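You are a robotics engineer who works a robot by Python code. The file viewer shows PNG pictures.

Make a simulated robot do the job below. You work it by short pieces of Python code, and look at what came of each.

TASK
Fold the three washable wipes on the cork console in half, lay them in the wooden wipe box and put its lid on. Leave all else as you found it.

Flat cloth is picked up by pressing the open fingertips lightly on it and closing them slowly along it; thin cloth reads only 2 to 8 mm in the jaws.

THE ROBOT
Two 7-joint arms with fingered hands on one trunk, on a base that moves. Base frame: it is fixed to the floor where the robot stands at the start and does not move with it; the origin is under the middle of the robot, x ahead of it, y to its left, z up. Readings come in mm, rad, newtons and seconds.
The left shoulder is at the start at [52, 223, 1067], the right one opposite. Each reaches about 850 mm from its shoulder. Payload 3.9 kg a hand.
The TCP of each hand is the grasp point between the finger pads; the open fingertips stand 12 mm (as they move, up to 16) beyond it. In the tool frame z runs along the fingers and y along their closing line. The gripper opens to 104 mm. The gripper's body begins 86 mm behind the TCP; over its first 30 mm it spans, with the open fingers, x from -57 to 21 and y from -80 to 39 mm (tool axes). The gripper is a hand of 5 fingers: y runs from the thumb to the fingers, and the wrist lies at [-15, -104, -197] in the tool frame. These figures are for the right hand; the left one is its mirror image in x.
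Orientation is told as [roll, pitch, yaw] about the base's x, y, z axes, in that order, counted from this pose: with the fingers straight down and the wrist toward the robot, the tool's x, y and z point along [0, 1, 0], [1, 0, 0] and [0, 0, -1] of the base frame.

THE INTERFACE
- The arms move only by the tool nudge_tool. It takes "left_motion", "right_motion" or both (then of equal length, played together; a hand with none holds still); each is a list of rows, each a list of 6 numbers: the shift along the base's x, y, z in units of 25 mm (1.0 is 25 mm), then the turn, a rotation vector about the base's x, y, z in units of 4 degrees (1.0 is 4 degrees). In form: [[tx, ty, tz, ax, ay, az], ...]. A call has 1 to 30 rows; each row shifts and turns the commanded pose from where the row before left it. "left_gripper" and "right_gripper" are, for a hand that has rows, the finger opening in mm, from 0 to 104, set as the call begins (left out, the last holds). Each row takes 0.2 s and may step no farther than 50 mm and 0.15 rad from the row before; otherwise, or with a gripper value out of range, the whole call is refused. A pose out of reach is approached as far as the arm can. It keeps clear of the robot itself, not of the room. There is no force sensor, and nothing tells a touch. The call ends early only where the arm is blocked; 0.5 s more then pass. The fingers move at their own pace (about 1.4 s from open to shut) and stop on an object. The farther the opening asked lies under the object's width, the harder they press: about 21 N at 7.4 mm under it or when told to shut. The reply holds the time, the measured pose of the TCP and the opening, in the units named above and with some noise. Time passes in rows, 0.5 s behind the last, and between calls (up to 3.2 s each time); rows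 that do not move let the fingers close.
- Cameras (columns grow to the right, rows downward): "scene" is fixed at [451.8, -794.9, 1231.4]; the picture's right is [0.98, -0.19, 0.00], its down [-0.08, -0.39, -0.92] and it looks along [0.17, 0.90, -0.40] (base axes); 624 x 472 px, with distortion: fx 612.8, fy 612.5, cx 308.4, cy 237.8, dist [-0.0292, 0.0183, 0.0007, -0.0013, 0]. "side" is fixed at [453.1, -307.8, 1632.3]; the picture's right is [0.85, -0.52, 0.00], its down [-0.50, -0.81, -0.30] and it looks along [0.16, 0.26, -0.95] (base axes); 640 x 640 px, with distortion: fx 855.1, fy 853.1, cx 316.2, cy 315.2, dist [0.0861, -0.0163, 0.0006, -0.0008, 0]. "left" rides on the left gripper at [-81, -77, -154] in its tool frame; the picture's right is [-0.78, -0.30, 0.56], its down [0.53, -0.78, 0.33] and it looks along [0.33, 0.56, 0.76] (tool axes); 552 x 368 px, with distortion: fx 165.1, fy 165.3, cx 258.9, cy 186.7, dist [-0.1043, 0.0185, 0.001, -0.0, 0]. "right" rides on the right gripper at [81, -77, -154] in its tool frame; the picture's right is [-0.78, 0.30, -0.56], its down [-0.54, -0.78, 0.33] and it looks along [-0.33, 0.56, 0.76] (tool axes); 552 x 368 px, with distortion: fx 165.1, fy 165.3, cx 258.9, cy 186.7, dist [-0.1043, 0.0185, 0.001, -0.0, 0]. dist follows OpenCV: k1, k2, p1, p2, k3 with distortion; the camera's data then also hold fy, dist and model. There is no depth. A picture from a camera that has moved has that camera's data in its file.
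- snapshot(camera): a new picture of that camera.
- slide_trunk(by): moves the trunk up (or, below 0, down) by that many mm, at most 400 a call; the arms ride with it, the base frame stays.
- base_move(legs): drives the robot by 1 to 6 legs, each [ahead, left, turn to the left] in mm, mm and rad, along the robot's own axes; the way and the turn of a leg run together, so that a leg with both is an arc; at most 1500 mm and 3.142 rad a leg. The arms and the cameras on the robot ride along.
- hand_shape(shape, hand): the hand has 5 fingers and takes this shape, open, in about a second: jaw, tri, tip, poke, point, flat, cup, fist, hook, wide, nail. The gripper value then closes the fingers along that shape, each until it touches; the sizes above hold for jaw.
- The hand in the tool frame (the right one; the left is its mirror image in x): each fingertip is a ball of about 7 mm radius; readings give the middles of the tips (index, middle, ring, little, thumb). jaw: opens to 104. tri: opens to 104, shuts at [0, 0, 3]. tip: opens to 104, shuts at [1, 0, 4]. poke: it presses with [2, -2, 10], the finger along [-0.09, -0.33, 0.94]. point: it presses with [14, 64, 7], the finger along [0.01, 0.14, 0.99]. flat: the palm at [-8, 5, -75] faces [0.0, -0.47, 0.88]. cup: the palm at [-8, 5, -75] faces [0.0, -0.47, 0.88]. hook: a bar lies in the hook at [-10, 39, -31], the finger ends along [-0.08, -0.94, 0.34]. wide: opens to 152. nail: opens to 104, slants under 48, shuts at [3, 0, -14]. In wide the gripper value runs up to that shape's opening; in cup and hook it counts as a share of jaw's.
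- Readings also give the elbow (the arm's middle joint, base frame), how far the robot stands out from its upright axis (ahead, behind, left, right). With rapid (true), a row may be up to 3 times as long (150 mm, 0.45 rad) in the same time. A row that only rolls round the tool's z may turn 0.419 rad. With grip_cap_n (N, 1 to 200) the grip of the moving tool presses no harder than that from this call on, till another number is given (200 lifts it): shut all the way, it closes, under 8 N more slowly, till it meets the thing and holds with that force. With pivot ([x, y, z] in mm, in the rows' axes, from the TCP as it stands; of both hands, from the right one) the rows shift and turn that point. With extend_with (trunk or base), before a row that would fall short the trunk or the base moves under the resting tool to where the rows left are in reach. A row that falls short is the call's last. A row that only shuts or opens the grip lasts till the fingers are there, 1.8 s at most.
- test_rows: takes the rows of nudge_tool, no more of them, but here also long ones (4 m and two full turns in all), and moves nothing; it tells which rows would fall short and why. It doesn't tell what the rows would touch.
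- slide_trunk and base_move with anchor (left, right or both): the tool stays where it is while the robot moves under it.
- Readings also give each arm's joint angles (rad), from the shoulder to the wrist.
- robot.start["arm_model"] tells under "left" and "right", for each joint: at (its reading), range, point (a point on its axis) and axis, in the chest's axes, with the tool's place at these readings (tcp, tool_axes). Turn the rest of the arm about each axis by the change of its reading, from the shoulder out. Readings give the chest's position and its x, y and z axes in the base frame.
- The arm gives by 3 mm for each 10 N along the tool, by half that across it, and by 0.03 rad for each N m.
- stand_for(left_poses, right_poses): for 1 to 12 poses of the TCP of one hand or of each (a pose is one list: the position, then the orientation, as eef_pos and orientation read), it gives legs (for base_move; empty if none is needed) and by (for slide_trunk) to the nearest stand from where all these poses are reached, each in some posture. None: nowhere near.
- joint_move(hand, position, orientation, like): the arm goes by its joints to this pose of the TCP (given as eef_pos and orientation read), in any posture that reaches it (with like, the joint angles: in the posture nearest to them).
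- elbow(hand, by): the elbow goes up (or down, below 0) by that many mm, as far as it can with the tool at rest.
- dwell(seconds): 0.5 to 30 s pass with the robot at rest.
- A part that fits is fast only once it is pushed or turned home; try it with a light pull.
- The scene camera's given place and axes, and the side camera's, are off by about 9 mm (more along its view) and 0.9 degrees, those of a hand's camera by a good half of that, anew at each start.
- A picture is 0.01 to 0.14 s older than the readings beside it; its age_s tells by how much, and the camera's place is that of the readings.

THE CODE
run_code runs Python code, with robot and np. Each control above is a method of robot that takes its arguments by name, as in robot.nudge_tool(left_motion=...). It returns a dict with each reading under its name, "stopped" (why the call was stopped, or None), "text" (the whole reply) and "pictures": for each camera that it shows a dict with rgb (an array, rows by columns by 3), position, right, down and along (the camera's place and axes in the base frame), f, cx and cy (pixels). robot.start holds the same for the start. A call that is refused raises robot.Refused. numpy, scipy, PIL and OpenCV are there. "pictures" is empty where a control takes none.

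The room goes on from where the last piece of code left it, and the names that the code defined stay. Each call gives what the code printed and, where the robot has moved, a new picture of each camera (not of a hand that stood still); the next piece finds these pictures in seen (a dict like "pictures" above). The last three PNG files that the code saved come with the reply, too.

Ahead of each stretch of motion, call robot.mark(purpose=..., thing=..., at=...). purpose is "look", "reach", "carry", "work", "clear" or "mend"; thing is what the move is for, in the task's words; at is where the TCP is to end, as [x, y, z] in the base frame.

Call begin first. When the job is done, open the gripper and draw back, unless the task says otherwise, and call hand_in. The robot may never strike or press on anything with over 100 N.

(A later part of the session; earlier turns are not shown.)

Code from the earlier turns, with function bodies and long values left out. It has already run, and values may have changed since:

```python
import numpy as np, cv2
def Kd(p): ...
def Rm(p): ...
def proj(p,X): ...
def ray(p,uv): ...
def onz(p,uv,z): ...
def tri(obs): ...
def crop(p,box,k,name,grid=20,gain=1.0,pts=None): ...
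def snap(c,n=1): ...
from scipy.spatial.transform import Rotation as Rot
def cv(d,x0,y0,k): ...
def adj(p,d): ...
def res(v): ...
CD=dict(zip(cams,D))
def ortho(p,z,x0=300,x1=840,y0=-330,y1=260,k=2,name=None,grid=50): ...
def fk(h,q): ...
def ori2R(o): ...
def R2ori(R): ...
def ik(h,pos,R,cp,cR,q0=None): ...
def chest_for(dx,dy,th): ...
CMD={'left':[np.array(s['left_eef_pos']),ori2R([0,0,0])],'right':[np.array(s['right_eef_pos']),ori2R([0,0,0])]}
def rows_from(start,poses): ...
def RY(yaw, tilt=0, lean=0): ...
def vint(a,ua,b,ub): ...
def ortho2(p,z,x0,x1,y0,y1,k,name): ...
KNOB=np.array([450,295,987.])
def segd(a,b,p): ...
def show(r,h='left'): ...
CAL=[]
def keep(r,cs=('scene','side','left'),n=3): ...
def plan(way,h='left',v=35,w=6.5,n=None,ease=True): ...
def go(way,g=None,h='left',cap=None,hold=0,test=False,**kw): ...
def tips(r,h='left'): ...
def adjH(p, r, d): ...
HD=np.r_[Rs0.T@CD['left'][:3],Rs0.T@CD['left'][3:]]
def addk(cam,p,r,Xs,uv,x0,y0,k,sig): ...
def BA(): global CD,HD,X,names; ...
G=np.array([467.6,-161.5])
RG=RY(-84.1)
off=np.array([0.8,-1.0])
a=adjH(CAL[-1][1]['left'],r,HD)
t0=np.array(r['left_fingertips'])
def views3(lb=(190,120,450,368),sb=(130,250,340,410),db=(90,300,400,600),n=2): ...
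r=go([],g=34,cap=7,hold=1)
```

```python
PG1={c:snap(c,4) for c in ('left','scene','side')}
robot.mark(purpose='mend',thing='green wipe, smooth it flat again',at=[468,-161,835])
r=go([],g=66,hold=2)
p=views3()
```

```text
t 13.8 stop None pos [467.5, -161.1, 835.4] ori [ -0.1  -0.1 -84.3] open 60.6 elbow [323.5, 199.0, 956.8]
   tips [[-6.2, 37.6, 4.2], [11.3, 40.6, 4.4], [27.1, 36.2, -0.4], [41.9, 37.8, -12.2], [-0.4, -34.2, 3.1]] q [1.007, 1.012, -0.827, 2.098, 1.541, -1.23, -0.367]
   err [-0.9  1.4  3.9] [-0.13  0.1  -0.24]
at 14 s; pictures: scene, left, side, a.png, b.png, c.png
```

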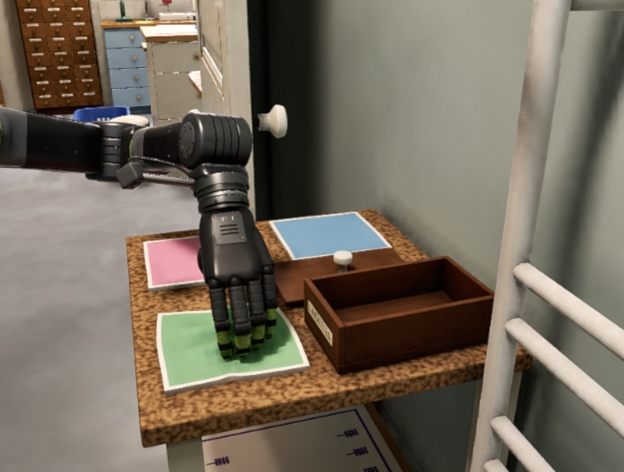

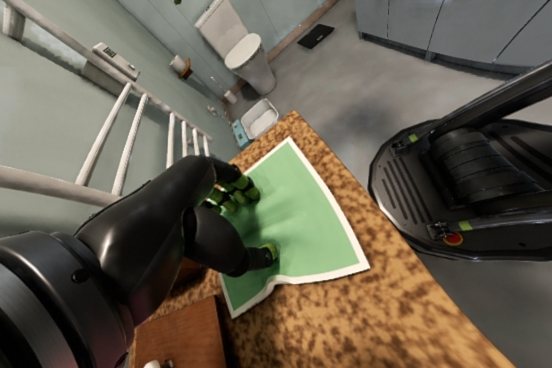

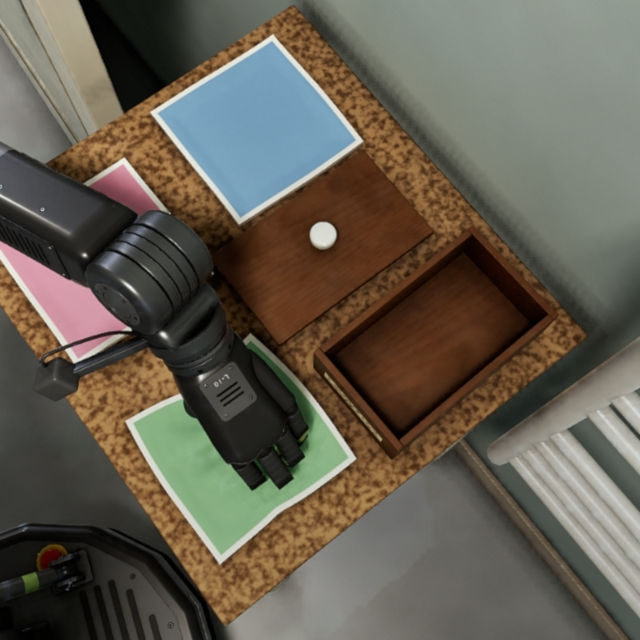

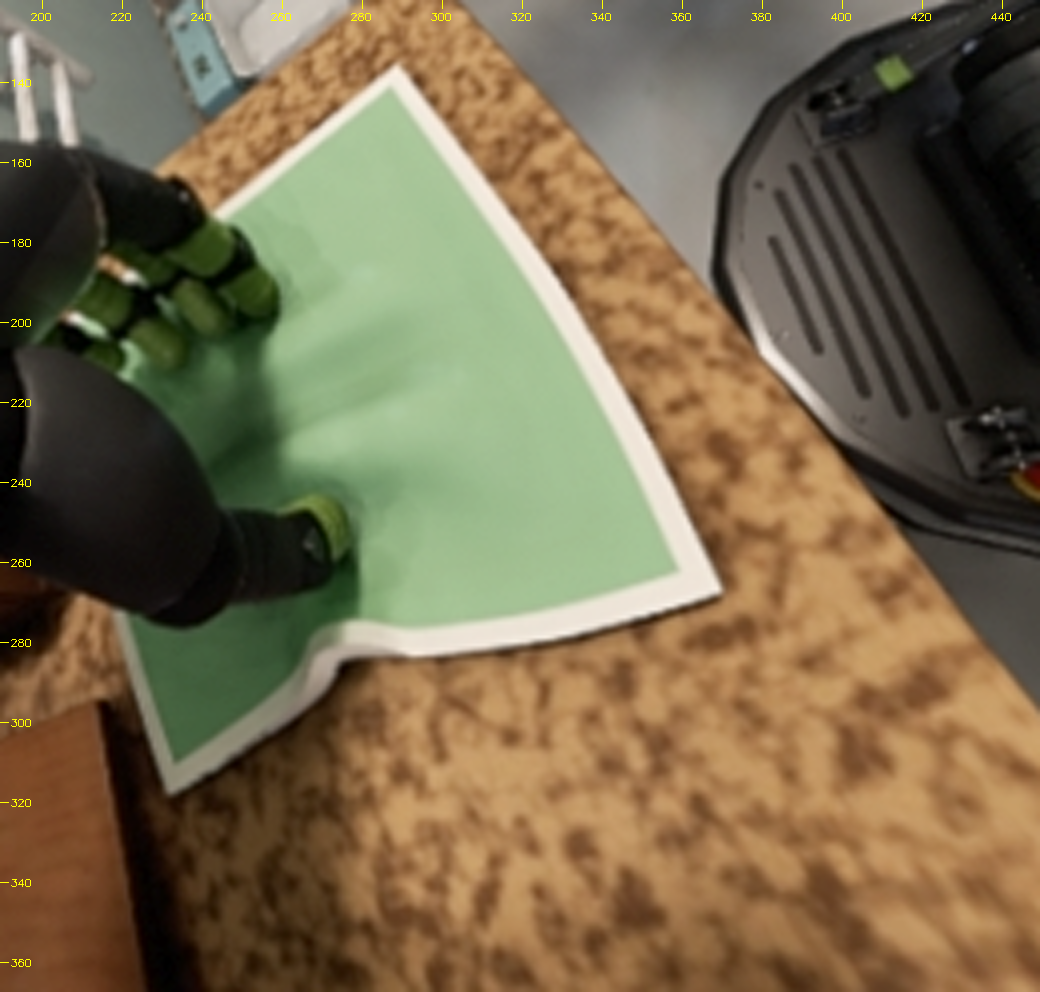

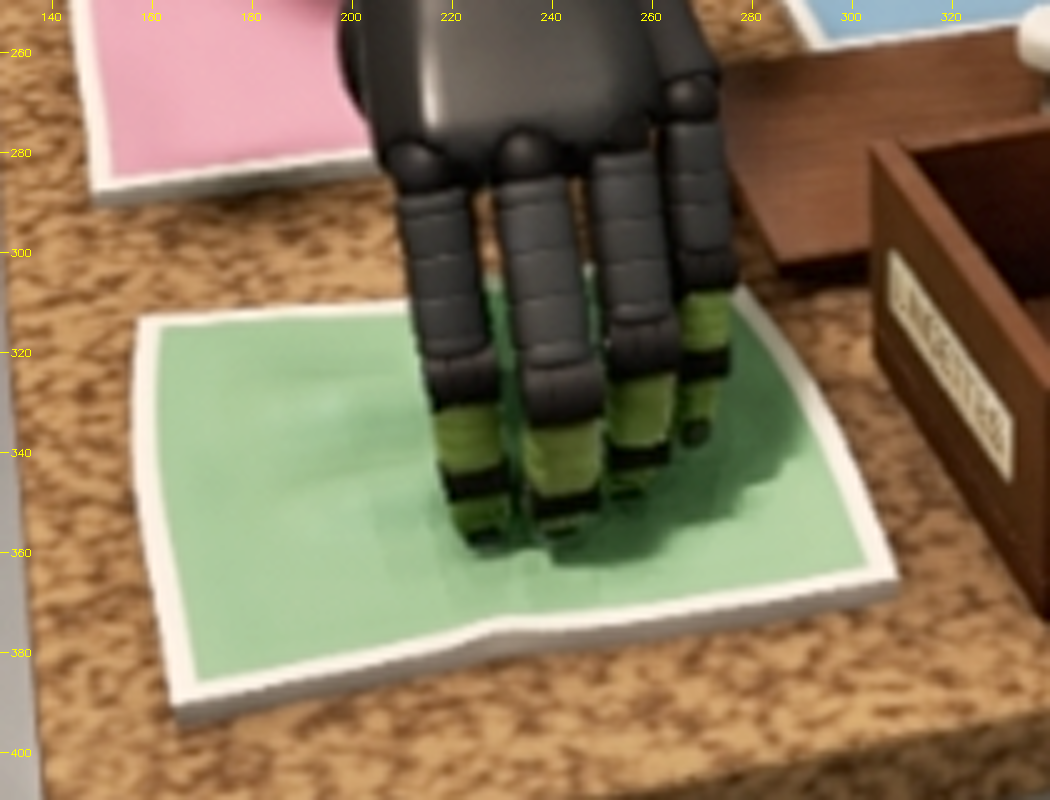

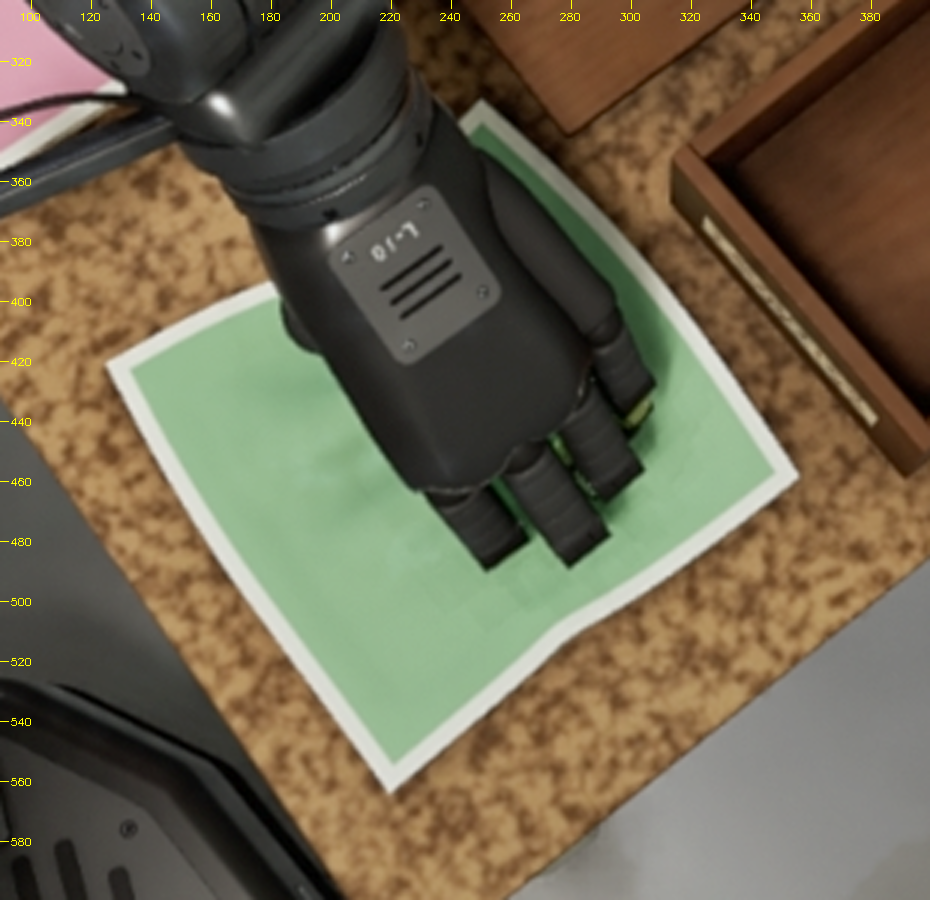

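```python
r=go([],g=76,hold=2)
p=views3()
```

```text
t 15.7 stop None pos [469.1, -161.0, 834.7] ori [ -0.1  -0.1 -84.3] open 77.5 elbow [326.9, 201.0, 955.1]
   tips [[-6.9, 46.7, 3.9], [10.9, 44.9, 4.0], [27.5, 45.1, -0.3], [42.7, 47.6, -13.7], [-0.1, -48.5, 2.9]] q [1.005, 1.014, -0.827, 2.098, 1.541, -1.23, -0.367]
   err [0.7 1.5 3.2] [-0.13  0.1  -0.24]
at 16 s; pictures: scene, left, side, a.png, b.png, c.png
```

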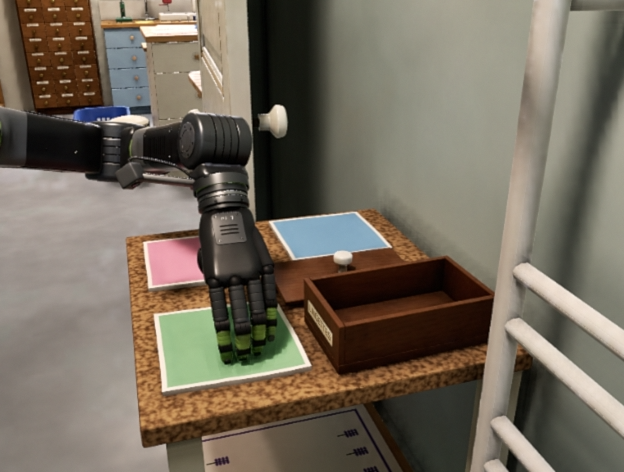

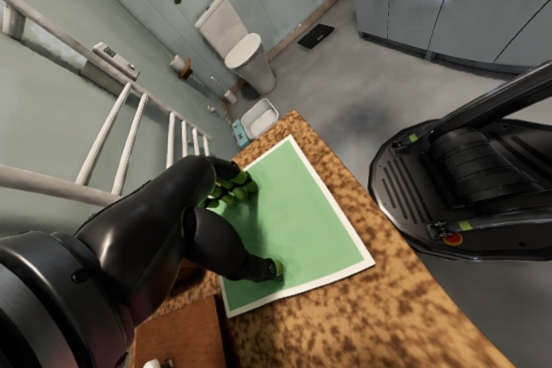

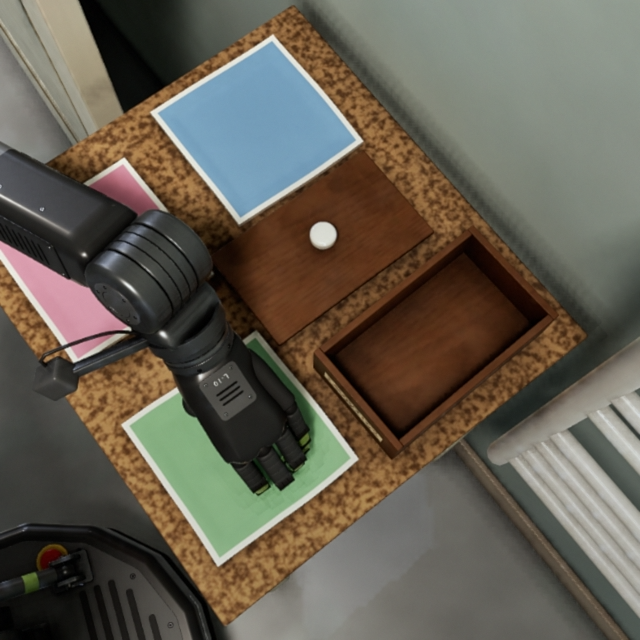

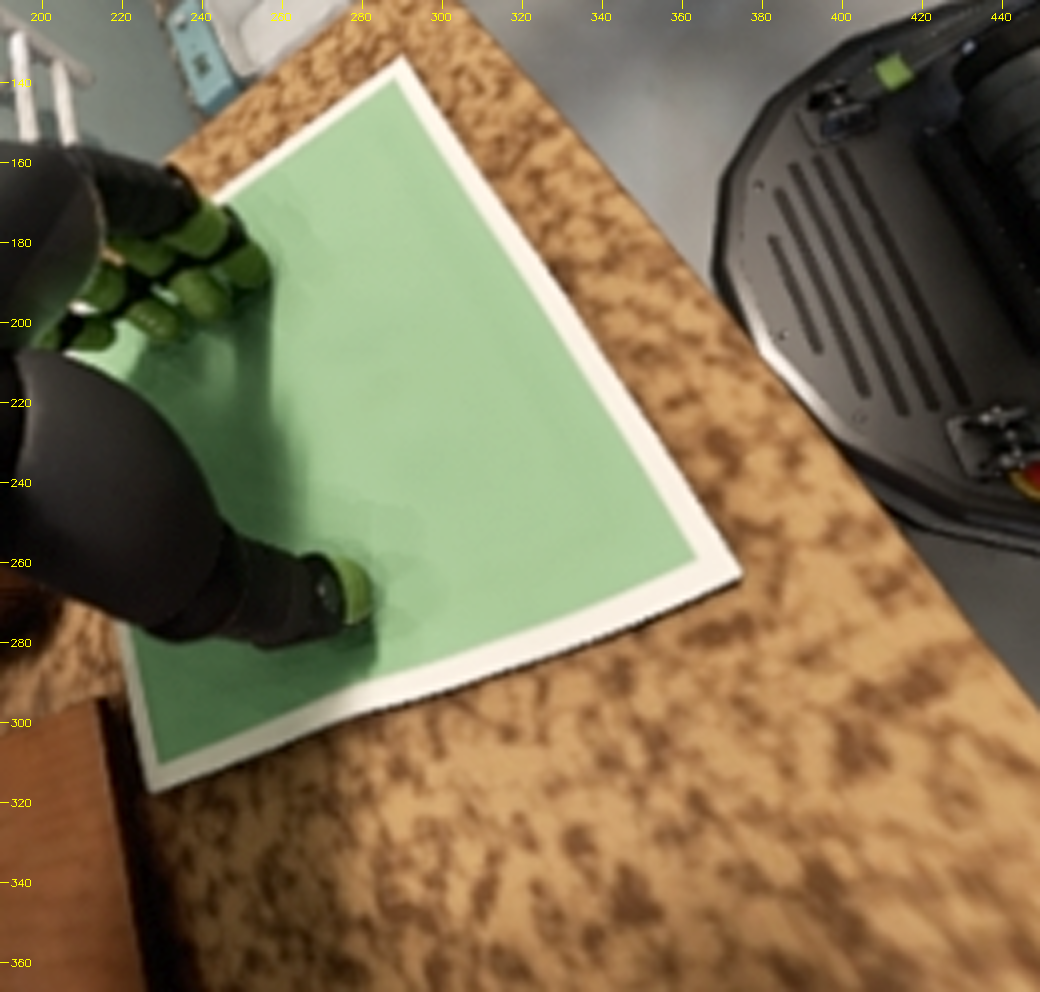

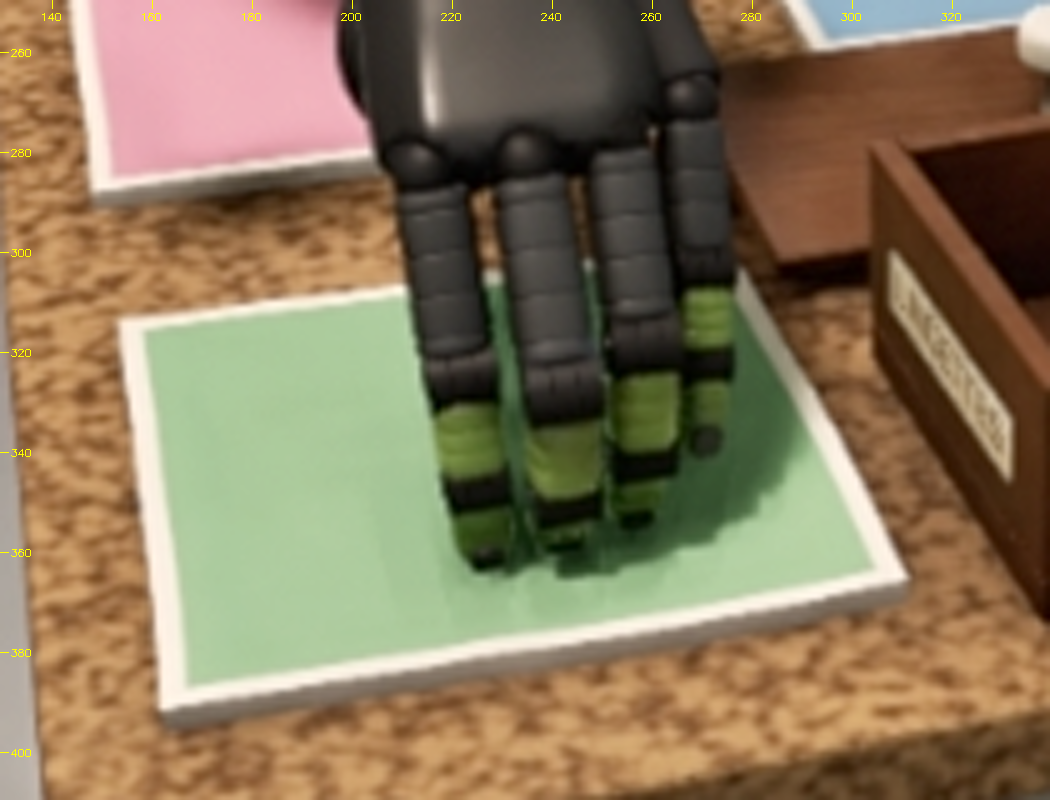

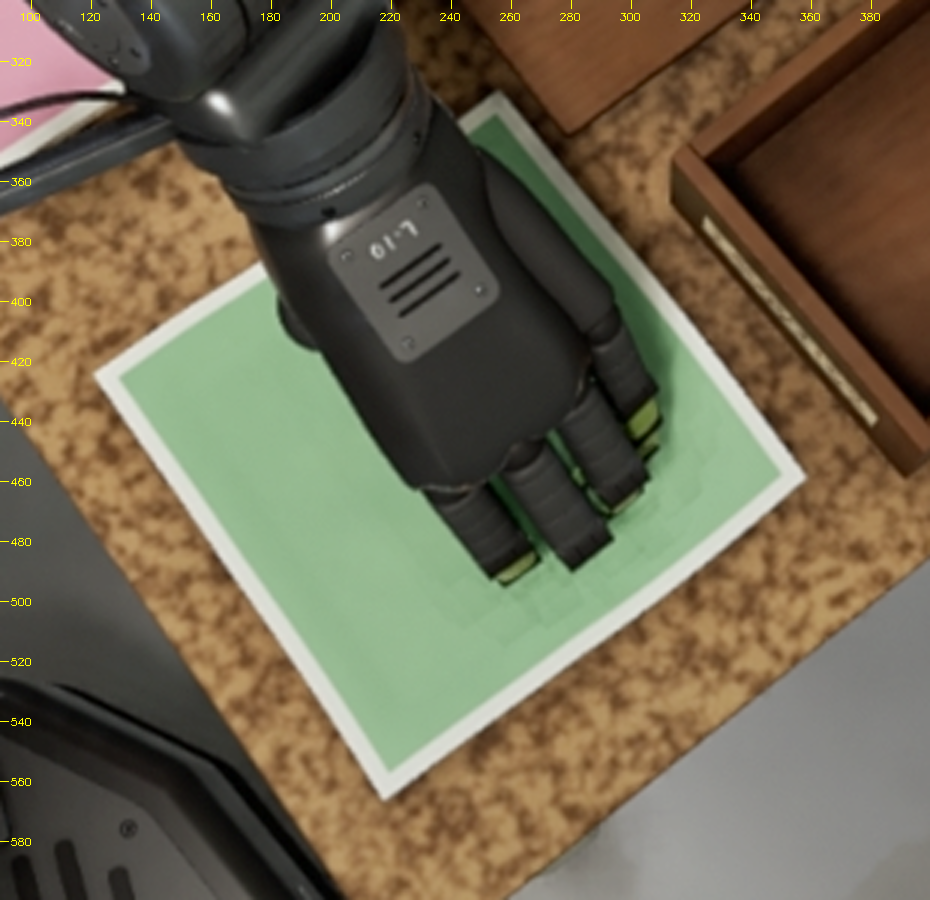

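```python
last=r
cp=np.array(r['chest position']); cR=np.array(r['chest axes']).T
CMD['right']=[np.array(r['right_eef_pos']),ori2R(r['right_orientation'])]
print(CMD['right'][0])
def pair(c,phi,z,aL=65,aR=63,leanL=20,leanR=10,tilt=0,tL=0,tR=0):
    """both pinches on a line through c with heading phi; tilt>0 puts both wrists toward +y"""
    u=np.array([np.cos(np.radians(phi)),np.sin(np.radians(phi)),0]); c=np.array([c[0],c[1],z],float)
    Rt=Rot.from_rotvec(-u*np.radians(tilt)).as_matrix()
    return {'left':(c+aL*u,Rt@RY(phi-90,tL,leanL)),'right':(c-aR*u,Rt@RY(phi+90,tR,-leanR))}
qs={'left':np.array(r['left_joint angles']),'right':np.array([1.1,1.0,-0.8,2.0,1.6,-1.3,-0.3])}
for n,pp in [('green',pair((467.6,-164),5.9,835)),('green up',pair((467.6,-164),5.9,965)),('box up',pair((664,-142),8.6,965)),('box',pair((673,-198),8.6,850)),('box t',pair((673,-198),8.6,850,tilt=15)),('pink',pair((441.6,68),5.9,835)),('pink up',pair((441.6,68),5.9,965)),('blue',pair((648,116),5.7,835))]:
    for h in pp:
        q,e,pts=ik(h,*pp[h],cp,cR,qs[h]); qs[h]=q
        print(n,h,round(e),q.round(2),'elbow',pts[3].round(),'wrist',pts[5].round(),round(np.linalg.norm(pts[5]-pts[1])))
seq=[pair((467.6,-164),5.9,880),pair((467.6,-164),5.9,840),pair((467.6,-164),5.9,965),pair((664,-142),8.6,965),pair((673,-198),8.6,850)]
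t=robot.test_rows(**{h+'_motion':rows_from(CMD[h],[x[h] for x in seq]) for h in ('left','right')}); print(t['text'])
```

```text
[ 410.  -714.5  986.6]
green left 0 [ 1.    1.   -0.84  2.11  1.23 -1.11 -0.45] elbow [326. 199. 953.] wrist [ 468.  -59. 1025.] 346
green right 0 [ 1.25  0.12 -1.22  1.85  1.23 -1.28 -0.36] elbow [ 322. -551.  927.] wrist [ 396. -276. 1032.] 411
green up left 0 [ 1.31  0.95 -0.75  2.08  1.46 -1.39 -0.37] elbow [ 365.  180. 1001.] wrist [ 468.  -59. 1155.] 355
green up right 0 [ 1.49  0.04 -1.04  1.82  1.44 -1.46 -0.26] elbow [ 353. -532. 1006.] wrist [ 396. -276. 1162.] 420
box up left 0 [ 1.5   0.65 -0.83  1.21  1.42 -1.38 -0.91] elbow [ 423.   97. 1022.] wrist [ 660.  -37. 1155.] 542
box up right 0 [ 1.69 -0.3  -0.97  0.67  1.53 -1.44 -1.06] elbow [ 361. -423. 1070.] wrist [ 598. -258. 1162.] 608
box left 0 [ 1.32  0.55 -0.89  1.17  1.32 -1.16 -0.92] elbow [422.  67. 969.] wrist [ 669.  -93. 1040.] 547
box right 0 [ 1.45 -0.13 -1.03  0.84  1.48 -1.35 -1.15] elbow [ 356. -475.  992.] wrist [ 607. -314. 1047.] 592
box t left 0 [ 1.18  0.61 -0.74  1.22  1.49 -1.01 -1.04] elbow [401.  89. 938.] wrist [ 662.  -48. 1007.] 540
box t right 0 [ 1.54 -0.23 -1.15  0.75  1.37 -1.42 -1.09] elbow [ 360. -441. 1022.] wrist [ 599. -260. 1067.] 601
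pink left 0 [ 1.09  1.72 -1.15  1.97  2.1  -0.78 -1.38] elbow [ 171.  290. 1091.] wrist [ 442.  173. 1025.] 381
pink right 30 [ 1.52 -0.39 -1.57  1.39  1.27 -0.85 -0.12] elbow [ 349. -388. 1012.] wrist [ 368.  -86. 1019.] 510
pink up left 0 [ 1.25  1.71 -0.86  1.94  2.12 -1.17 -1.16] elbow [ 170.  290. 1092.] wrist [ 442.  173. 1155.] 389
pink up right 29 [ 2.04 -0.39 -1.57  1.36  1.8  -0.75 -0.15] elbow [ 339. -386. 1163.] wrist [ 366.  -84. 1151.] 515
blue left 0 [ 1.34  1.05 -1.01  0.91  1.92 -1.29 -1.66] elbow [ 347.  201. 1012.] wrist [ 649.  221. 1025.] 584
blue right 112 [ 1.53 -0.39 -1.57  0.94  1.61 -0.56 -0.69] elbow [ 349. -388. 1012.] wrist [ 495. -123.  995.] 580
right hand would fall short: row 1, 2, 3, 4, 5 (row 1: joint 1, 2 at its end (1 is at the shoulder); short by 130.0 mm and 0.436 rad; another posture of the arm reaches the last pose; with extend_with the robot looks for a place from which the rows are in reach)
left fingertips at the last pose, as now bent (base frame): [[739.0, -234.0, 845.0], [755.0, -229.0, 851.0], [769.0, -227.0, 861.0], [779.0, -228.0, 879.0], [731.0, -139.0, 849.0]]
right fingertips at the last pose, as now bent (base frame): [[595.0, -150.0, 848.0], [611.0, -146.0, 850.0], [627.0, -144.0, 856.0], [639.0, -144.0, 878.0], [618.0, -265.0, 849.0]]
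at 16 s; pictures: scene, side
```

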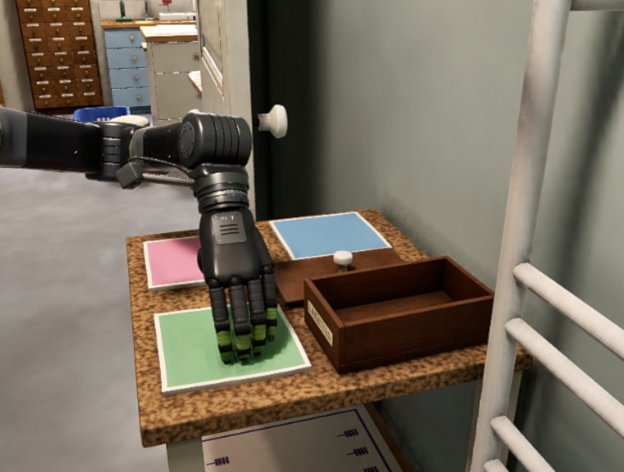

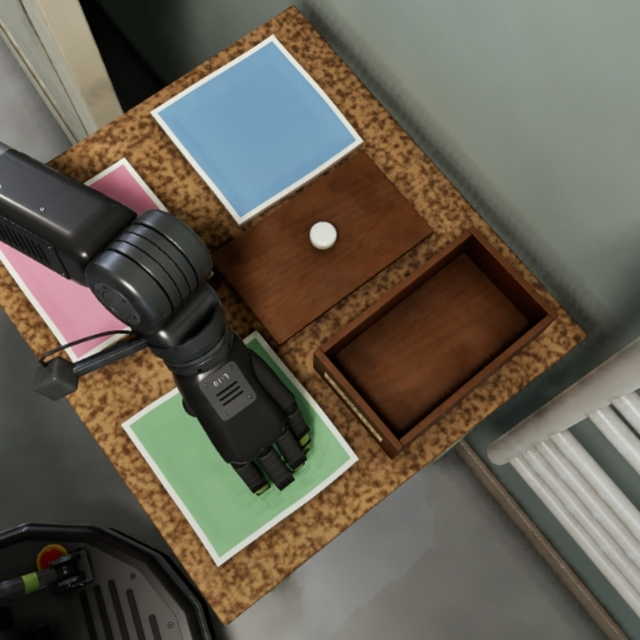

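```python
cp_rel=Rot.from_euler('z',0.203).as_matrix()@(cp-np.array([32.5,-240.9,0])); cR_rel=Rot.from_euler('z',0.203).as_matrix()@cR
def chest_at(x,y,th):
    Rz=Rot.from_euler('z',th).as_matrix(); return Rz@cp_rel+np.array([x,y,0]),Rz@cR_rel
def doord(pts):
    # clearance of upper arm / forearm axis from the knob and the door's edge
    k=min(segd(pts[3],pts[5],KNOB),segd(pts[1],pts[3],KNOB))
    f=lambda a:np.r_[a[:2],0]
    d=segd(f(pts[3]),f(pts[5]),np.array([506,245,0.]))
    return round(k),round(d)
SEQ=[('green',pair((467.6,-164),5.9,835)),('box up',pair((664,-142),8.6,950)),('box',pair((673,-198),8.6,850,tilt=10)),('pink',pair((441.6,68),5.9,835)),('pink up',pair((441.6,68),5.9,950))]
for st in [(50,-200,0),(60,-170,0),(60,-140,0),(60,-200,.1),(60,-170,.1),(70,-220,.15),(60,-130,-.1)]:
    c_,R_=chest_at(*st); print('stand',st)
    qs={'left':np.array(r['left_joint angles']),'right':np.array([1.1,1.0,-0.8,2.0,1.6,-1.3,-0.3])}
    for n,pp in SEQ:
        o=[]
        for h in pp:
            q,e,pts=ik(h,*pp[h],c_,R_,qs[h]); qs[h]=q
            o.append(f"{h[0]} e{e:.0f} j2 {q[1]:.2f} j4 {q[3]:.2f} j6 {q[5]:.2f} el {pts[3].round()}"+(f" door {doord(pts)}" if h=='left' else ''))
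        print('   ',n.ljust(8),' | '.join(o))
```

```text
stand (50, -200, 0)
    green    l e0 j2 0.61 j4 1.98 j6 -1.21 el [339. 197. 928.] door (160, 171) | r e0 j2 0.46 j4 2.16 j6 -1.32 el [ 361. -554.  916.]
    box up   l e0 j2 0.28 j4 1.03 j6 -1.33 el [ 415.   99. 1025.] door (202, 171) | r e0 j2 0.17 j4 1.27 j6 -1.48 el [ 421. -463. 1011.]
    box      l e0 j2 0.22 j4 0.99 j6 -1.05 el [403.  78. 957.] door (224, 196) | r e0 j2 0.27 j4 1.32 j6 -1.46 el [ 407. -494.  975.]
    pink     l e0 j2 1.29 j4 1.99 j6 -1.00 el [ 185.  332. 1004.] door (113, 96) | r e0 j2 -0.25 j4 1.60 j6 -1.35 el [ 373. -324.  914.]
    pink up  l e0 j2 1.25 j4 1.97 j6 -1.29 el [ 209.  328. 1025.] door (159, 96) | r e0 j2 -0.34 j4 1.58 j6 -1.53 el [ 390. -297.  981.]
stand (60, -170, 0)
    green    l e0 j2 0.54 j4 1.99 j6 -1.23 el [361. 205. 923.] door (142, 149) | r e0 j2 0.56 j4 2.24 j6 -1.32 el [ 355. -553.  916.]
    box up   l e0 j2 0.25 j4 1.07 j6 -1.32 el [ 427.  117. 1021.] door (183, 150) | r e0 j2 0.26 j4 1.37 j6 -1.50 el [ 425. -462. 1005.]
    box      l e0 j2 0.18 j4 1.03 j6 -1.04 el [414.  95. 953.] door (206, 176) | r e0 j2 0.36 j4 1.42 j6 -1.47 el [ 408. -493.  970.]
    pink     l e0 j2 1.25 j4 2.07 j6 -1.00 el [204. 358. 996.] door (106, 96) | r e0 j2 -0.18 j4 1.74 j6 -1.40 el [ 383. -318.  902.]
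    pink up  l e0 j2 1.21 j4 2.05 j6 -1.28 el [ 230.  353. 1020.] door (149, 96) | r e0 j2 -0.28 j4 1.71 j6 -1.58 el [ 405. -288.  969.]
stand (60, -140, 0)
    green    l e0 j2 0.45 j4 1.95 j6 -1.24 el [374. 210. 922.] door (131, 136) | r e0 j2 0.66 j4 2.28 j6 -1.30 el [ 336. -552.  921.]
    box up   l e0 j2 0.18 j4 1.03 j6 -1.31 el [ 432.  125. 1024.] door (175, 141) | r e0 j2 0.33 j4 1.41 j6 -1.51 el [ 419. -456. 1004.]
    box      l e0 j2 0.11 j4 0.98 j6 -1.02 el [417. 103. 957.] door (197, 168) | r e0 j2 0.43 j4 1.45 j6 -1.48 el [ 400. -485.  970.]
    pink     l e0 j2 1.16 j4 2.10 j6 -1.04 el [223. 377. 980.] door (98, 96) | r e0 j2 -0.10 j4 1.84 j6 -1.43 el [ 384. -314.  894.]
    pink up  l e0 j2 1.12 j4 2.08 j6 -1.30 el [ 253.  371. 1010.] door (136, 96) | r e0 j2 -0.20 j4 1.81 j6 -1.61 el [ 410. -282.  962.]
stand (60, -200, 0.1)
    green    l e0 j2 0.50 j4 1.93 j6 -1.21 el [331. 192. 926.] door (168, 178) | r e0 j2 0.57 j4 2.27 j6 -1.34 el [ 388. -555.  913.]
    box up   l e0 j2 0.15 j4 0.93 j6 -1.31 el [ 407.   90. 1033.] door (214, 183) | r e0 j2 0.32 j4 1.45 j6 -1.50 el [ 448. -475.  998.]
    box      l e0 j2 0.08 j4 0.89 j6 -1.05 el [396.  68. 965.] door (235, 208) | r e0 j2 0.42 j4 1.49 j6 -1.47 el [ 431. -508.  964.]
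    pink     l e0 j2 1.10 j4 1.95 j6 -1.12 el [185. 323. 970.] door (113, 96) | r e0 j2 -0.17 j4 1.71 j6 -1.40 el [ 399. -318.  904.]
    pink up  l e0 j2 1.07 j4 1.93 j6 -1.37 el [ 216.  320. 1003.] door (153, 96) | r e0 j2 -0.26 j4 1.68 j6 -1.59 el [ 417. -287.  971.]
stand (60, -170, 0.1)
    green    l e0 j2 0.42 j4 1.90 j6 -1.22 el [345. 199. 925.] door (155, 165) | r e0 j2 0.67 j4 2.32 j6 -1.31 el [ 372. -556.  918.]
    box up   l e0 j2 0.08 j4 0.90 j6 -1.30 el [ 410.  100. 1035.] door (205, 173) | r e0 j2 0.40 j4 1.49 j6 -1.51 el [ 442. -470.  997.]
    box      l e0 j2 0.01 j4 0.85 j6 -1.03 el [399.  76. 968.] door (226, 199) | r e0 j2 0.50 j4 1.53 j6 -1.48 el [ 422. -502.  964.]
    pink     l e0 j2 1.04 j4 1.99 j6 -1.14 el [201. 343. 959.] door (107, 96) | r e0 j2 -0.09 j4 1.82 j6 -1.43 el [ 401. -313.  895.]
    pink up  l e0 j2 1.00 j4 1.97 j6 -1.37 el [234. 340. 997.] door (143, 96) | r e0 j2 -0.19 j4 1.79 j6 -1.62 el [ 424. -279.  963.]
stand (70, -220, 0.15)
    green    l e0 j2 0.50 j4 1.94 j6 -1.21 el [321. 186. 926.] door (180, 189) | r e0 j2 0.55 j4 2.31 j6 -1.36 el [ 415. -553.  909.]
    box up   l e0 j2 0.13 j4 0.93 j6 -1.32 el [ 403.   83. 1033.] door (222, 191) | r e0 j2 0.35 j4 1.52 j6 -1.50 el [ 469. -484.  992.]
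    box      l e0 j2 0.07 j4 0.90 j6 -1.06 el [392.  60. 964.] door (243, 215) | r e0 j2 0.45 j4 1.57 j6 -1.48 el [ 451. -520.  958.]
    pink     l e0 j2 1.07 j4 1.91 j6 -1.16 el [176. 305. 965.] door (116, 96) | r e0 j2 -0.18 j4 1.69 j6 -1.41 el [ 412. -316.  904.]
    pink up  l e0 j2 1.04 j4 1.90 j6 -1.40 el [ 208.  303. 1000.] door (157, 96) | r e0 j2 -0.28 j4 1.67 j6 -1.60 el [ 428. -284.  971.]
stand (60, -130, -0.1)
    green    l e0 j2 0.54 j4 2.02 j6 -1.26 el [394. 215. 920.] door (118, 116) | r e0 j2 0.58 j4 2.20 j6 -1.31 el [ 313. -546.  920.]
    box up   l e0 j2 0.31 j4 1.17 j6 -1.33 el [ 450.  141. 1013.] door (156, 118) | r e0 j2 0.21 j4 1.30 j6 -1.51 el [ 400. -443. 1012.]
    box      l e0 j2 0.25 j4 1.12 j6 -1.02 el [434. 121. 946.] door (180, 144) | r e0 j2 0.31 j4 1.33 j6 -1.48 el [ 383. -470.  977.]
    pink     l e0 j2 1.35 j4 2.19 j6 -0.90 el [ 234.  393. 1018.] door (96, 96) | r e0 j2 -0.15 j4 1.80 j6 -1.40 el [ 366. -316.  899.]
    pink up  l e0 j2 1.31 j4 2.16 j6 -1.20 el [ 256.  387. 1035.] door (142, 95) | r e0 j2 -0.26 j4 1.77 j6 -1.58 el [ 391. -287.  966.]
at 16 s; pictures: none, as the robot has not moved
```

```python
robot.mark(purpose='reach',thing='green wipe, both ends of its centre line',at=[532,-157,835])
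r=go([([469,-162,850],RG),([505,-160,885],RY(-84.1,0,20))],v=16,w=5)
x,y,th=r['robot x, y, heading']
dth=0.05-th; d=Rot.from_euler('z',-(th+dth/2)).as_matrix()@np.array([60-x,-185-y,0])
print(d,dth)
r=robot.base_move(legs=[[float(d[0]),float(d[1]),float(dth)]],anchor='left'); show(r); show(r,'right'); print(r['robot x, y, heading'])
try:
    r=robot.hand_shape(shape='tip',hand='both')
except robot.Refused as e:
    print('refused',e)
    r=robot.hand_shape(shape='tip',hand='left'); r=robot.hand_shape(shape='tip',hand='right')
show(r); show(r,'right')
```

```text
t 17.4 stop None pos [503.2, -158.8, 886.0] ori [ 19.9   0.2 -84.3] open 76.4 elbow [331.0, 201.6, 975.9]
   tips [[-6.4, 44.6, 5.1], [10.9, 44.9, 4.0], [27.5, 45.1, -0.3], [42.7, 47.6, -13.7], [0.3, -44.7, 2.3]] q [1.091, 1.035, -0.791, 2.22, 1.314, -1.222, -0.346]
   err [-1.8  1.2  1. ] [ 0.16  0.14 -0.18]
[23.14739062 57.83820802  0.        ] 0.253
t 20.2 stop None pos [504.8, -162.0, 885.9] ori [ 19.8   0.3 -84.2] open 76.4 elbow [356.7, 200.4, 947.0]
   tips [[-6.4, 44.6, 5.1], [10.9, 44.9, 4.0], [27.5, 45.1, -0.3], [42.7, 47.6, -13.7], [0.3, -44.7, 2.3]] q [1.26, 0.522, -1.007, 2.07, 1.157, -1.333, -0.278]
t 20.2 stop None pos [541.2, -550.5, 986.8] ori [0.1 0.1 2.9] open 103.4 elbow [165.4, -703.2, 1196.1]
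   tips [[5.8, 58.5, 3.4], [-11.3, 58.2, 3.9], [-28.4, 58.6, 0.5], [-43.0, 57.2, -19.3], [-0.1, -59.0, 2.0]] q [0.063, 1.981, 0.202, 2.0, 1.641, -0.937, 0.599]
[60.5, -186.8, 0.055]
refused no such shape or hand
t 22.1 stop None pos [504.8, -158.9, 885.2] ori [ 19.8   0.2 -84.2] open 98.6 elbow [357.8, 198.3, 946.5]
   tips [[0.0, 59.0, 2.7], [8.4, -4.0, -47.6], [25.1, -8.0, -54.3], [36.8, -8.8, -61.3], [-0.3, -59.3, 1.0]] q [1.26, 0.524, -1.007, 2.07, 1.157, -1.333, -0.278]
t 22.1 stop None pos [541.3, -550.1, 987.1] ori [0.1 0.1 2.9] open 97.9 elbow [165.5, -707.1, 1200.4]
   tips [[-0.4, 57.5, 1.8], [-9.1, -2.2, -45.6], [-25.4, -6.9, -52.3], [-36.4, -9.1, -55.2], [-0.1, -59.0, 2.0]] q [0.063, 1.981, 0.202, 2.0, 1.641, -0.937, 0.599]
at 22 s; pictures: scene, right, left, side
```

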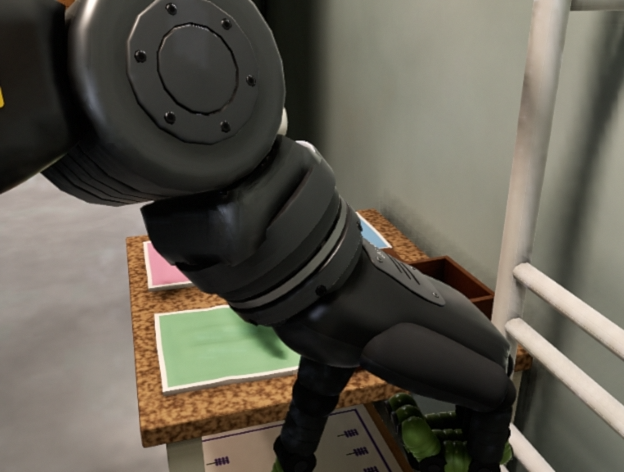

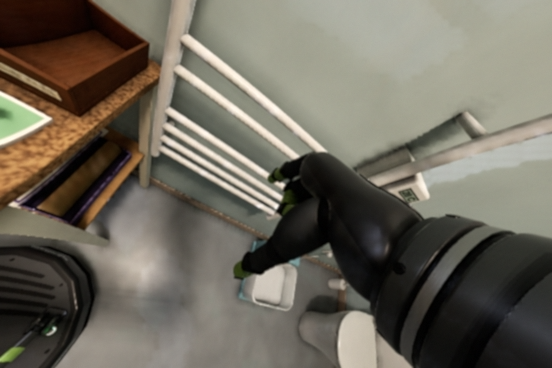

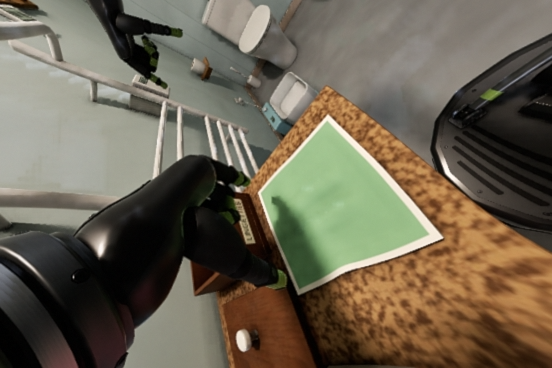

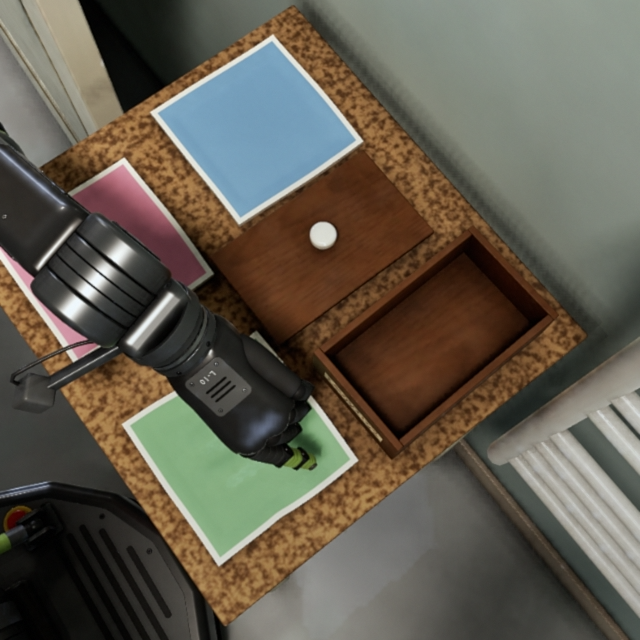

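```python
last=r
print(r['time'],r['left_eef_pos'],r['right_eef_pos'],r['robot x, y, heading'])
cp=np.array(r['chest position']); cR=np.array(r['chest axes']).T
CMD['left']=[np.array([505,-160,885.]),RY(-84.1,0,20)]
CMD['right']=[np.array(r['right_eef_pos']),ori2R(r['right_orientation'])]
pk=keep(r,cs=('scene','side','left','right'),n=4)
ortho(adj(pk['side'],CD['side']),828,360,590,-280,-50,k=4,name='a.png',grid=20)
ortho(adjH(pk['left'],r,HD),828,360,590,-280,-50,k=4,name='b.png',grid=20)
crop(pk['left'],(70,0,230,110),7,'c.png',gain=1.5)
q0=np.array(r['right_joint angles'])
for tgt,R in [([420,-330,950],RY(80,0,-10)),([405,-230,930],RY(95.9,0,-10)),([405,-171,900],RY(95.9,0,-10))]:
    q1,e,pts=ik('right',tgt,R,cp,cR,np.array([1.3,0.7,-1.2,2.2,1.3,-1.3,-0.3]))
    print(tgt,round(e),q1.round(2))
    for t in np.linspace(0,1,9):
        p_,R_,pt=fk('right',q0+(q1-q0)*t); print('    ',(cR@p_+cp).round(),'elbow',(cR@pt[3]+cp).round(),'wrist',(cR@pt[5]+cp).round())
```

```text
22.1 [504.8, -158.9, 885.2] [541.3, -550.1, 987.1] [60.5, -186.9, 0.055]
[420, -330, 950] 0 [ 1.42  1.14 -0.9   2.37  1.71 -1.27 -0.19]
     [ 539. -550.  989.] elbow [ 165. -705. 1200.] wrist [ 436. -570. 1187.]
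     [ 517. -553.  976.] elbow [ 146. -719. 1169.] wrist [ 418. -585. 1174.]
     [ 500. -541.  962.] elbow [ 139. -729. 1135.] wrist [ 406. -589. 1159.]
     [ 487. -516.  949.] elbow [ 142. -734. 1101.] wrist [ 400. -581. 1145.]
     [ 477. -481.  942.] elbow [ 157. -734. 1070.] wrist [ 399. -564. 1135.]
     [ 466. -441.  939.] elbow [ 180. -730. 1047.] wrist [ 399. -537. 1130.]
     [ 454. -400.  941.] elbow [ 211. -722. 1032.] wrist [ 398. -504. 1131.]
     [ 438. -362.  946.] elbow [ 246. -709. 1028.] wrist [ 393. -468. 1138.]
     [ 420. -330.  950.] elbow [ 281. -692. 1036.] wrist [ 383. -429. 1147.]
[405, -230, 930] 0 [ 1.42  0.77 -1.    2.31  1.59 -1.31 -0.19]
     [ 539. -550.  989.] elbow [ 165. -705. 1200.] wrist [ 436. -570. 1187.]
     [ 518. -554.  964.] elbow [ 148. -724. 1154.] wrist [ 421. -592. 1162.]
     [ 504. -534.  939.] elbow [ 147. -733. 1105.] wrist [ 414. -594. 1135.]
     [ 495. -494.  920.] elbow [ 161. -734. 1058.] wrist [ 416. -578. 1111.]
     [ 487. -441.  910.] elbow [ 191. -725. 1019.] wrist [ 423. -546. 1096.]
     [ 476. -381.  909.] elbow [ 231. -708.  992.] wrist [ 429. -501. 1092.]
     [ 458. -322.  916.] elbow [ 277. -683.  981.] wrist [ 429. -448. 1098.]
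     [ 434. -270.  924.] elbow [ 325. -650.  985.] wrist [ 419. -391. 1112.]
     [ 405. -230.  930.] elbow [ 369. -612. 1006.] wrist [ 396. -336. 1127.]
[405, -171, 900] 0 [ 1.38  0.58 -1.11  2.25  1.39 -1.3  -0.09]
     [ 539. -550.  989.] elbow [ 165. -705. 1200.] wrist [ 436. -570. 1187.]
     [ 520. -558.  955.] elbow [ 149. -726. 1146.] wrist [ 423. -596. 1153.]
     [ 509. -536.  920.] elbow [ 151. -734. 1089.] wrist [ 420. -598. 1116.]
     [ 503. -489.  893.] elbow [ 171. -731. 1036.] wrist [ 427. -576. 1084.]
     [ 498. -425.  878.] elbow [ 206. -716.  992.] wrist [ 438. -534. 1064.]
     [ 488. -352.  877.] elbow [ 253. -689.  963.] wrist [ 446. -476. 1058.]
     [ 469. -281.  884.] elbow [ 305. -653.  951.] wrist [ 445. -410. 1066.]
     [ 440. -219.  894.] elbow [ 355. -609.  959.] wrist [ 428. -341. 1081.]
     [ 405. -171.  900.] elbow [ 399. -558.  984.] wrist [ 396. -277. 1097.]
at 27 s; pictures: a.png, b.png, c.png
```

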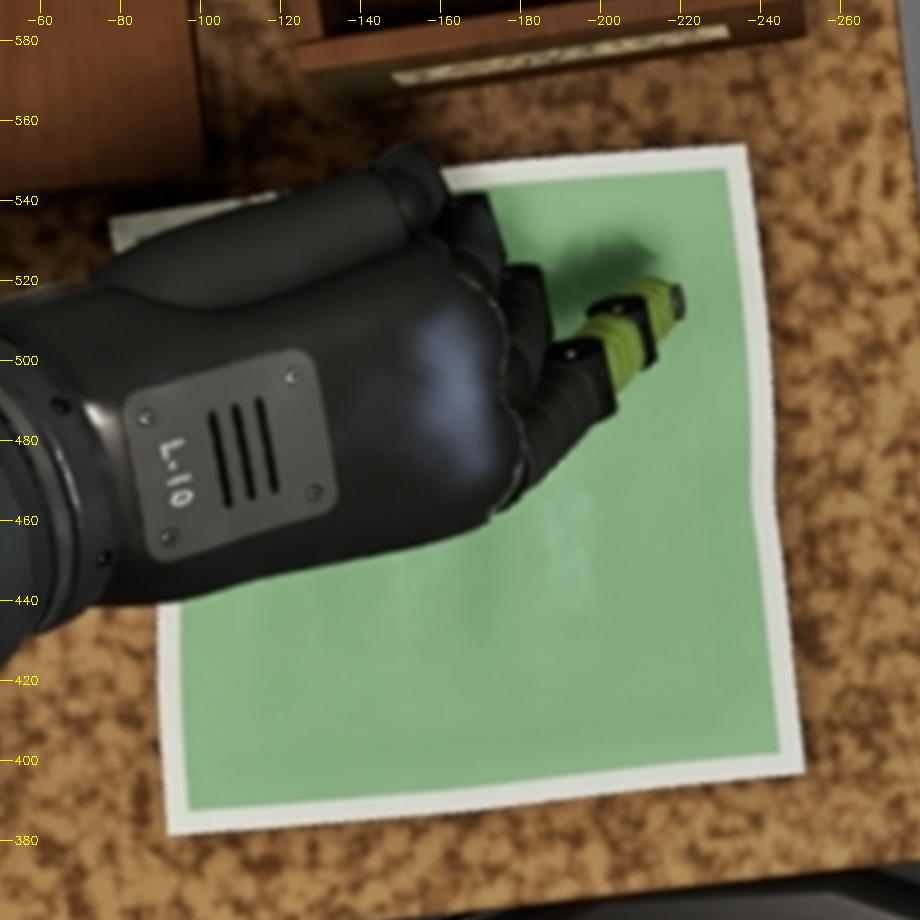

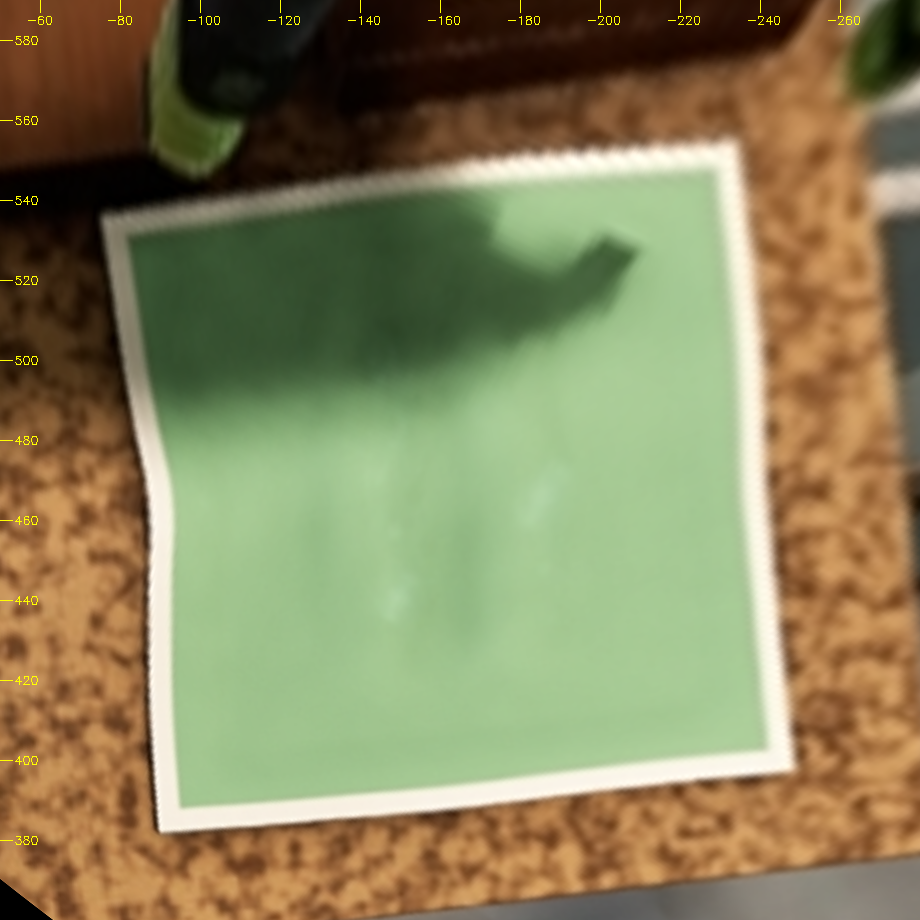

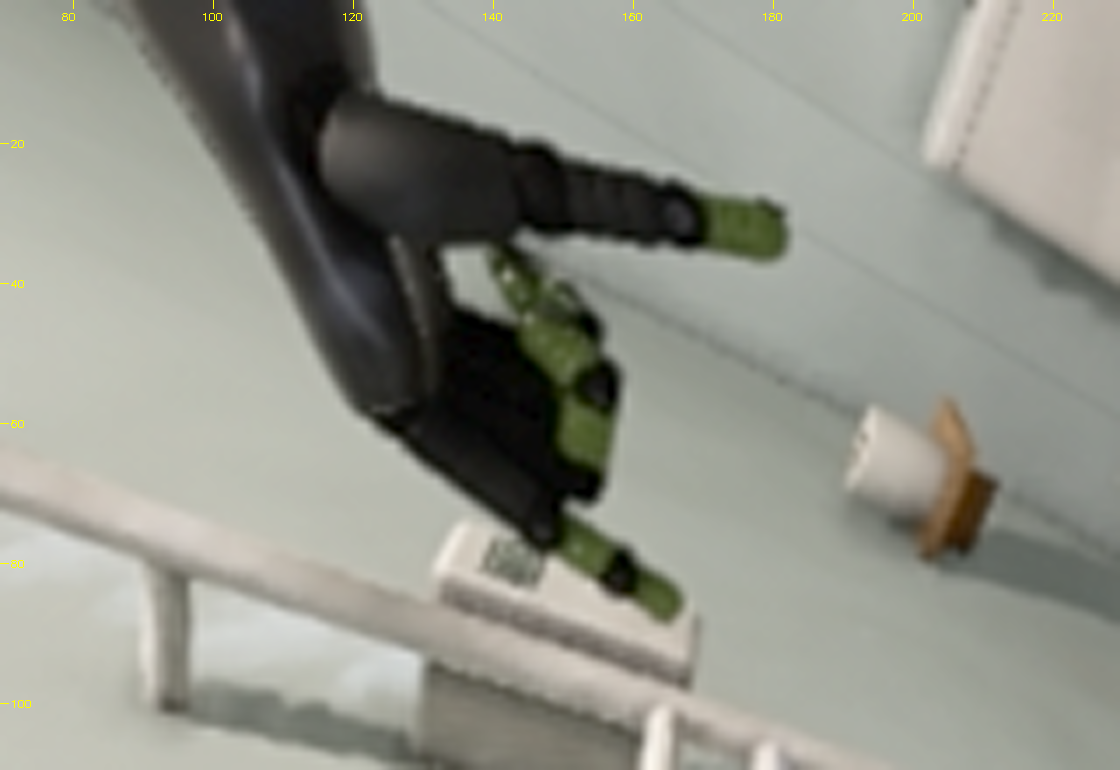

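```python
robot.mark(purpose='reach',thing='green wipe, near end of its centre line',at=[403,-169,835])
tgt=[405,-245,930]; R=RY(95.2,0,-10)
q1,e,pts=ik('right',tgt,R,cp,cR,np.array([1.3,0.7,-1.2,2.2,1.3,-1.3,-0.3]))
r=robot.joint_move(hand='right',position=tgt,orientation=[float(a) for a in R2ori(R)],like=[float(a) for a in q1])
CMD['right']=[np.array(tgt,float),R]
show(r); show(r,'right')
LL,LR=25,9
def pair(c,phi,z,aL=64,aR=65,leanL=LL,leanR=LR,tilt=0,tL=0,tR=0,dzL=0,dzR=0):
    u=np.array([np.cos(np.radians(phi)),np.sin(np.radians(phi)),0]); c=np.array([c[0],c[1],z],float)
    Rt=Rot.from_rotvec(-u*np.radians(tilt)).as_matrix()
    RtL=Rot.from_rotvec(-u*np.radians(tL)).as_matrix(); RtR=Rot.from_rotvec(-u*np.radians(tR)).as_matrix()
    return {'left':(c+aL*u+[0,0,dzL],RtL@Rt@RY(phi-90,0,leanL)),'right':(c-aR*u+[0,0,dzR],RtR@Rt@RY(phi+90,0,-leanR))}
def test2(seq):
    t=robot.test_rows(**{h+'_motion':rows_from(CMD[h],[x[h] for x in seq]) for h in ('left','right')}); print(t['text']); return t
GC2=(467.4,-163.6)
test2([pair(GC2,5.2,860),pair(GC2,5.2,833),pair(GC2,5.2,965),pair((664,-142),8.6,965),pair((673,-200),8.6,850),pair((673,-200),8.6,850,tilt=20),pair((664,-142),8.6,950),pair((441.6,68),5.9,900),pair((441.6,68),5.9,833),pair((441.6,68),5.9,950)]);
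```

```text
t 31.4 stop None pos [504.7, -158.9, 885.2] ori [ 19.8   0.2 -84.2] open 98.6 elbow [358.9, 197.9, 949.1]
   tips [[0.0, 59.0, 2.7], [8.4, -4.0, -47.6], [25.1, -8.0, -54.3], [36.8, -8.8, -61.3], [-0.3, -59.3, 1.0]] q [1.26, 0.522, -1.007, 2.072, 1.155, -1.335, -0.274]
t 31.4 stop None pos [405.1, -245.1, 930.2] ori [-9.9  0.2 95. ] open 97.9 elbow [359.0, -624.5, 1002.6]
   tips [[-0.4, 57.5, 1.8], [-9.1, -2.2, -45.6], [-25.3, -7.4, -54.9], [-36.1, -8.4, -61.1], [-0.4, -60.1, 1.7]] q [1.396, 0.819, -0.963, 2.332, 1.611, -1.326, -0.204]
every row is in reach
left fingertips at the last pose, as now bent (base frame): [[511.0, 16.0, 949.0], [493.0, 77.0, 997.0], [503.0, 82.0, 1011.0], [511.0, 84.0, 1022.0], [499.0, 133.0, 949.0]]
right fingertips at the last pose, as now bent (base frame): [[371.0, 119.0, 948.0], [379.0, 58.0, 997.0], [394.0, 56.0, 1008.0], [404.0, 55.0, 1016.0], [383.0, 2.0, 948.0]]
at 32 s; pictures: scene, right, side
```

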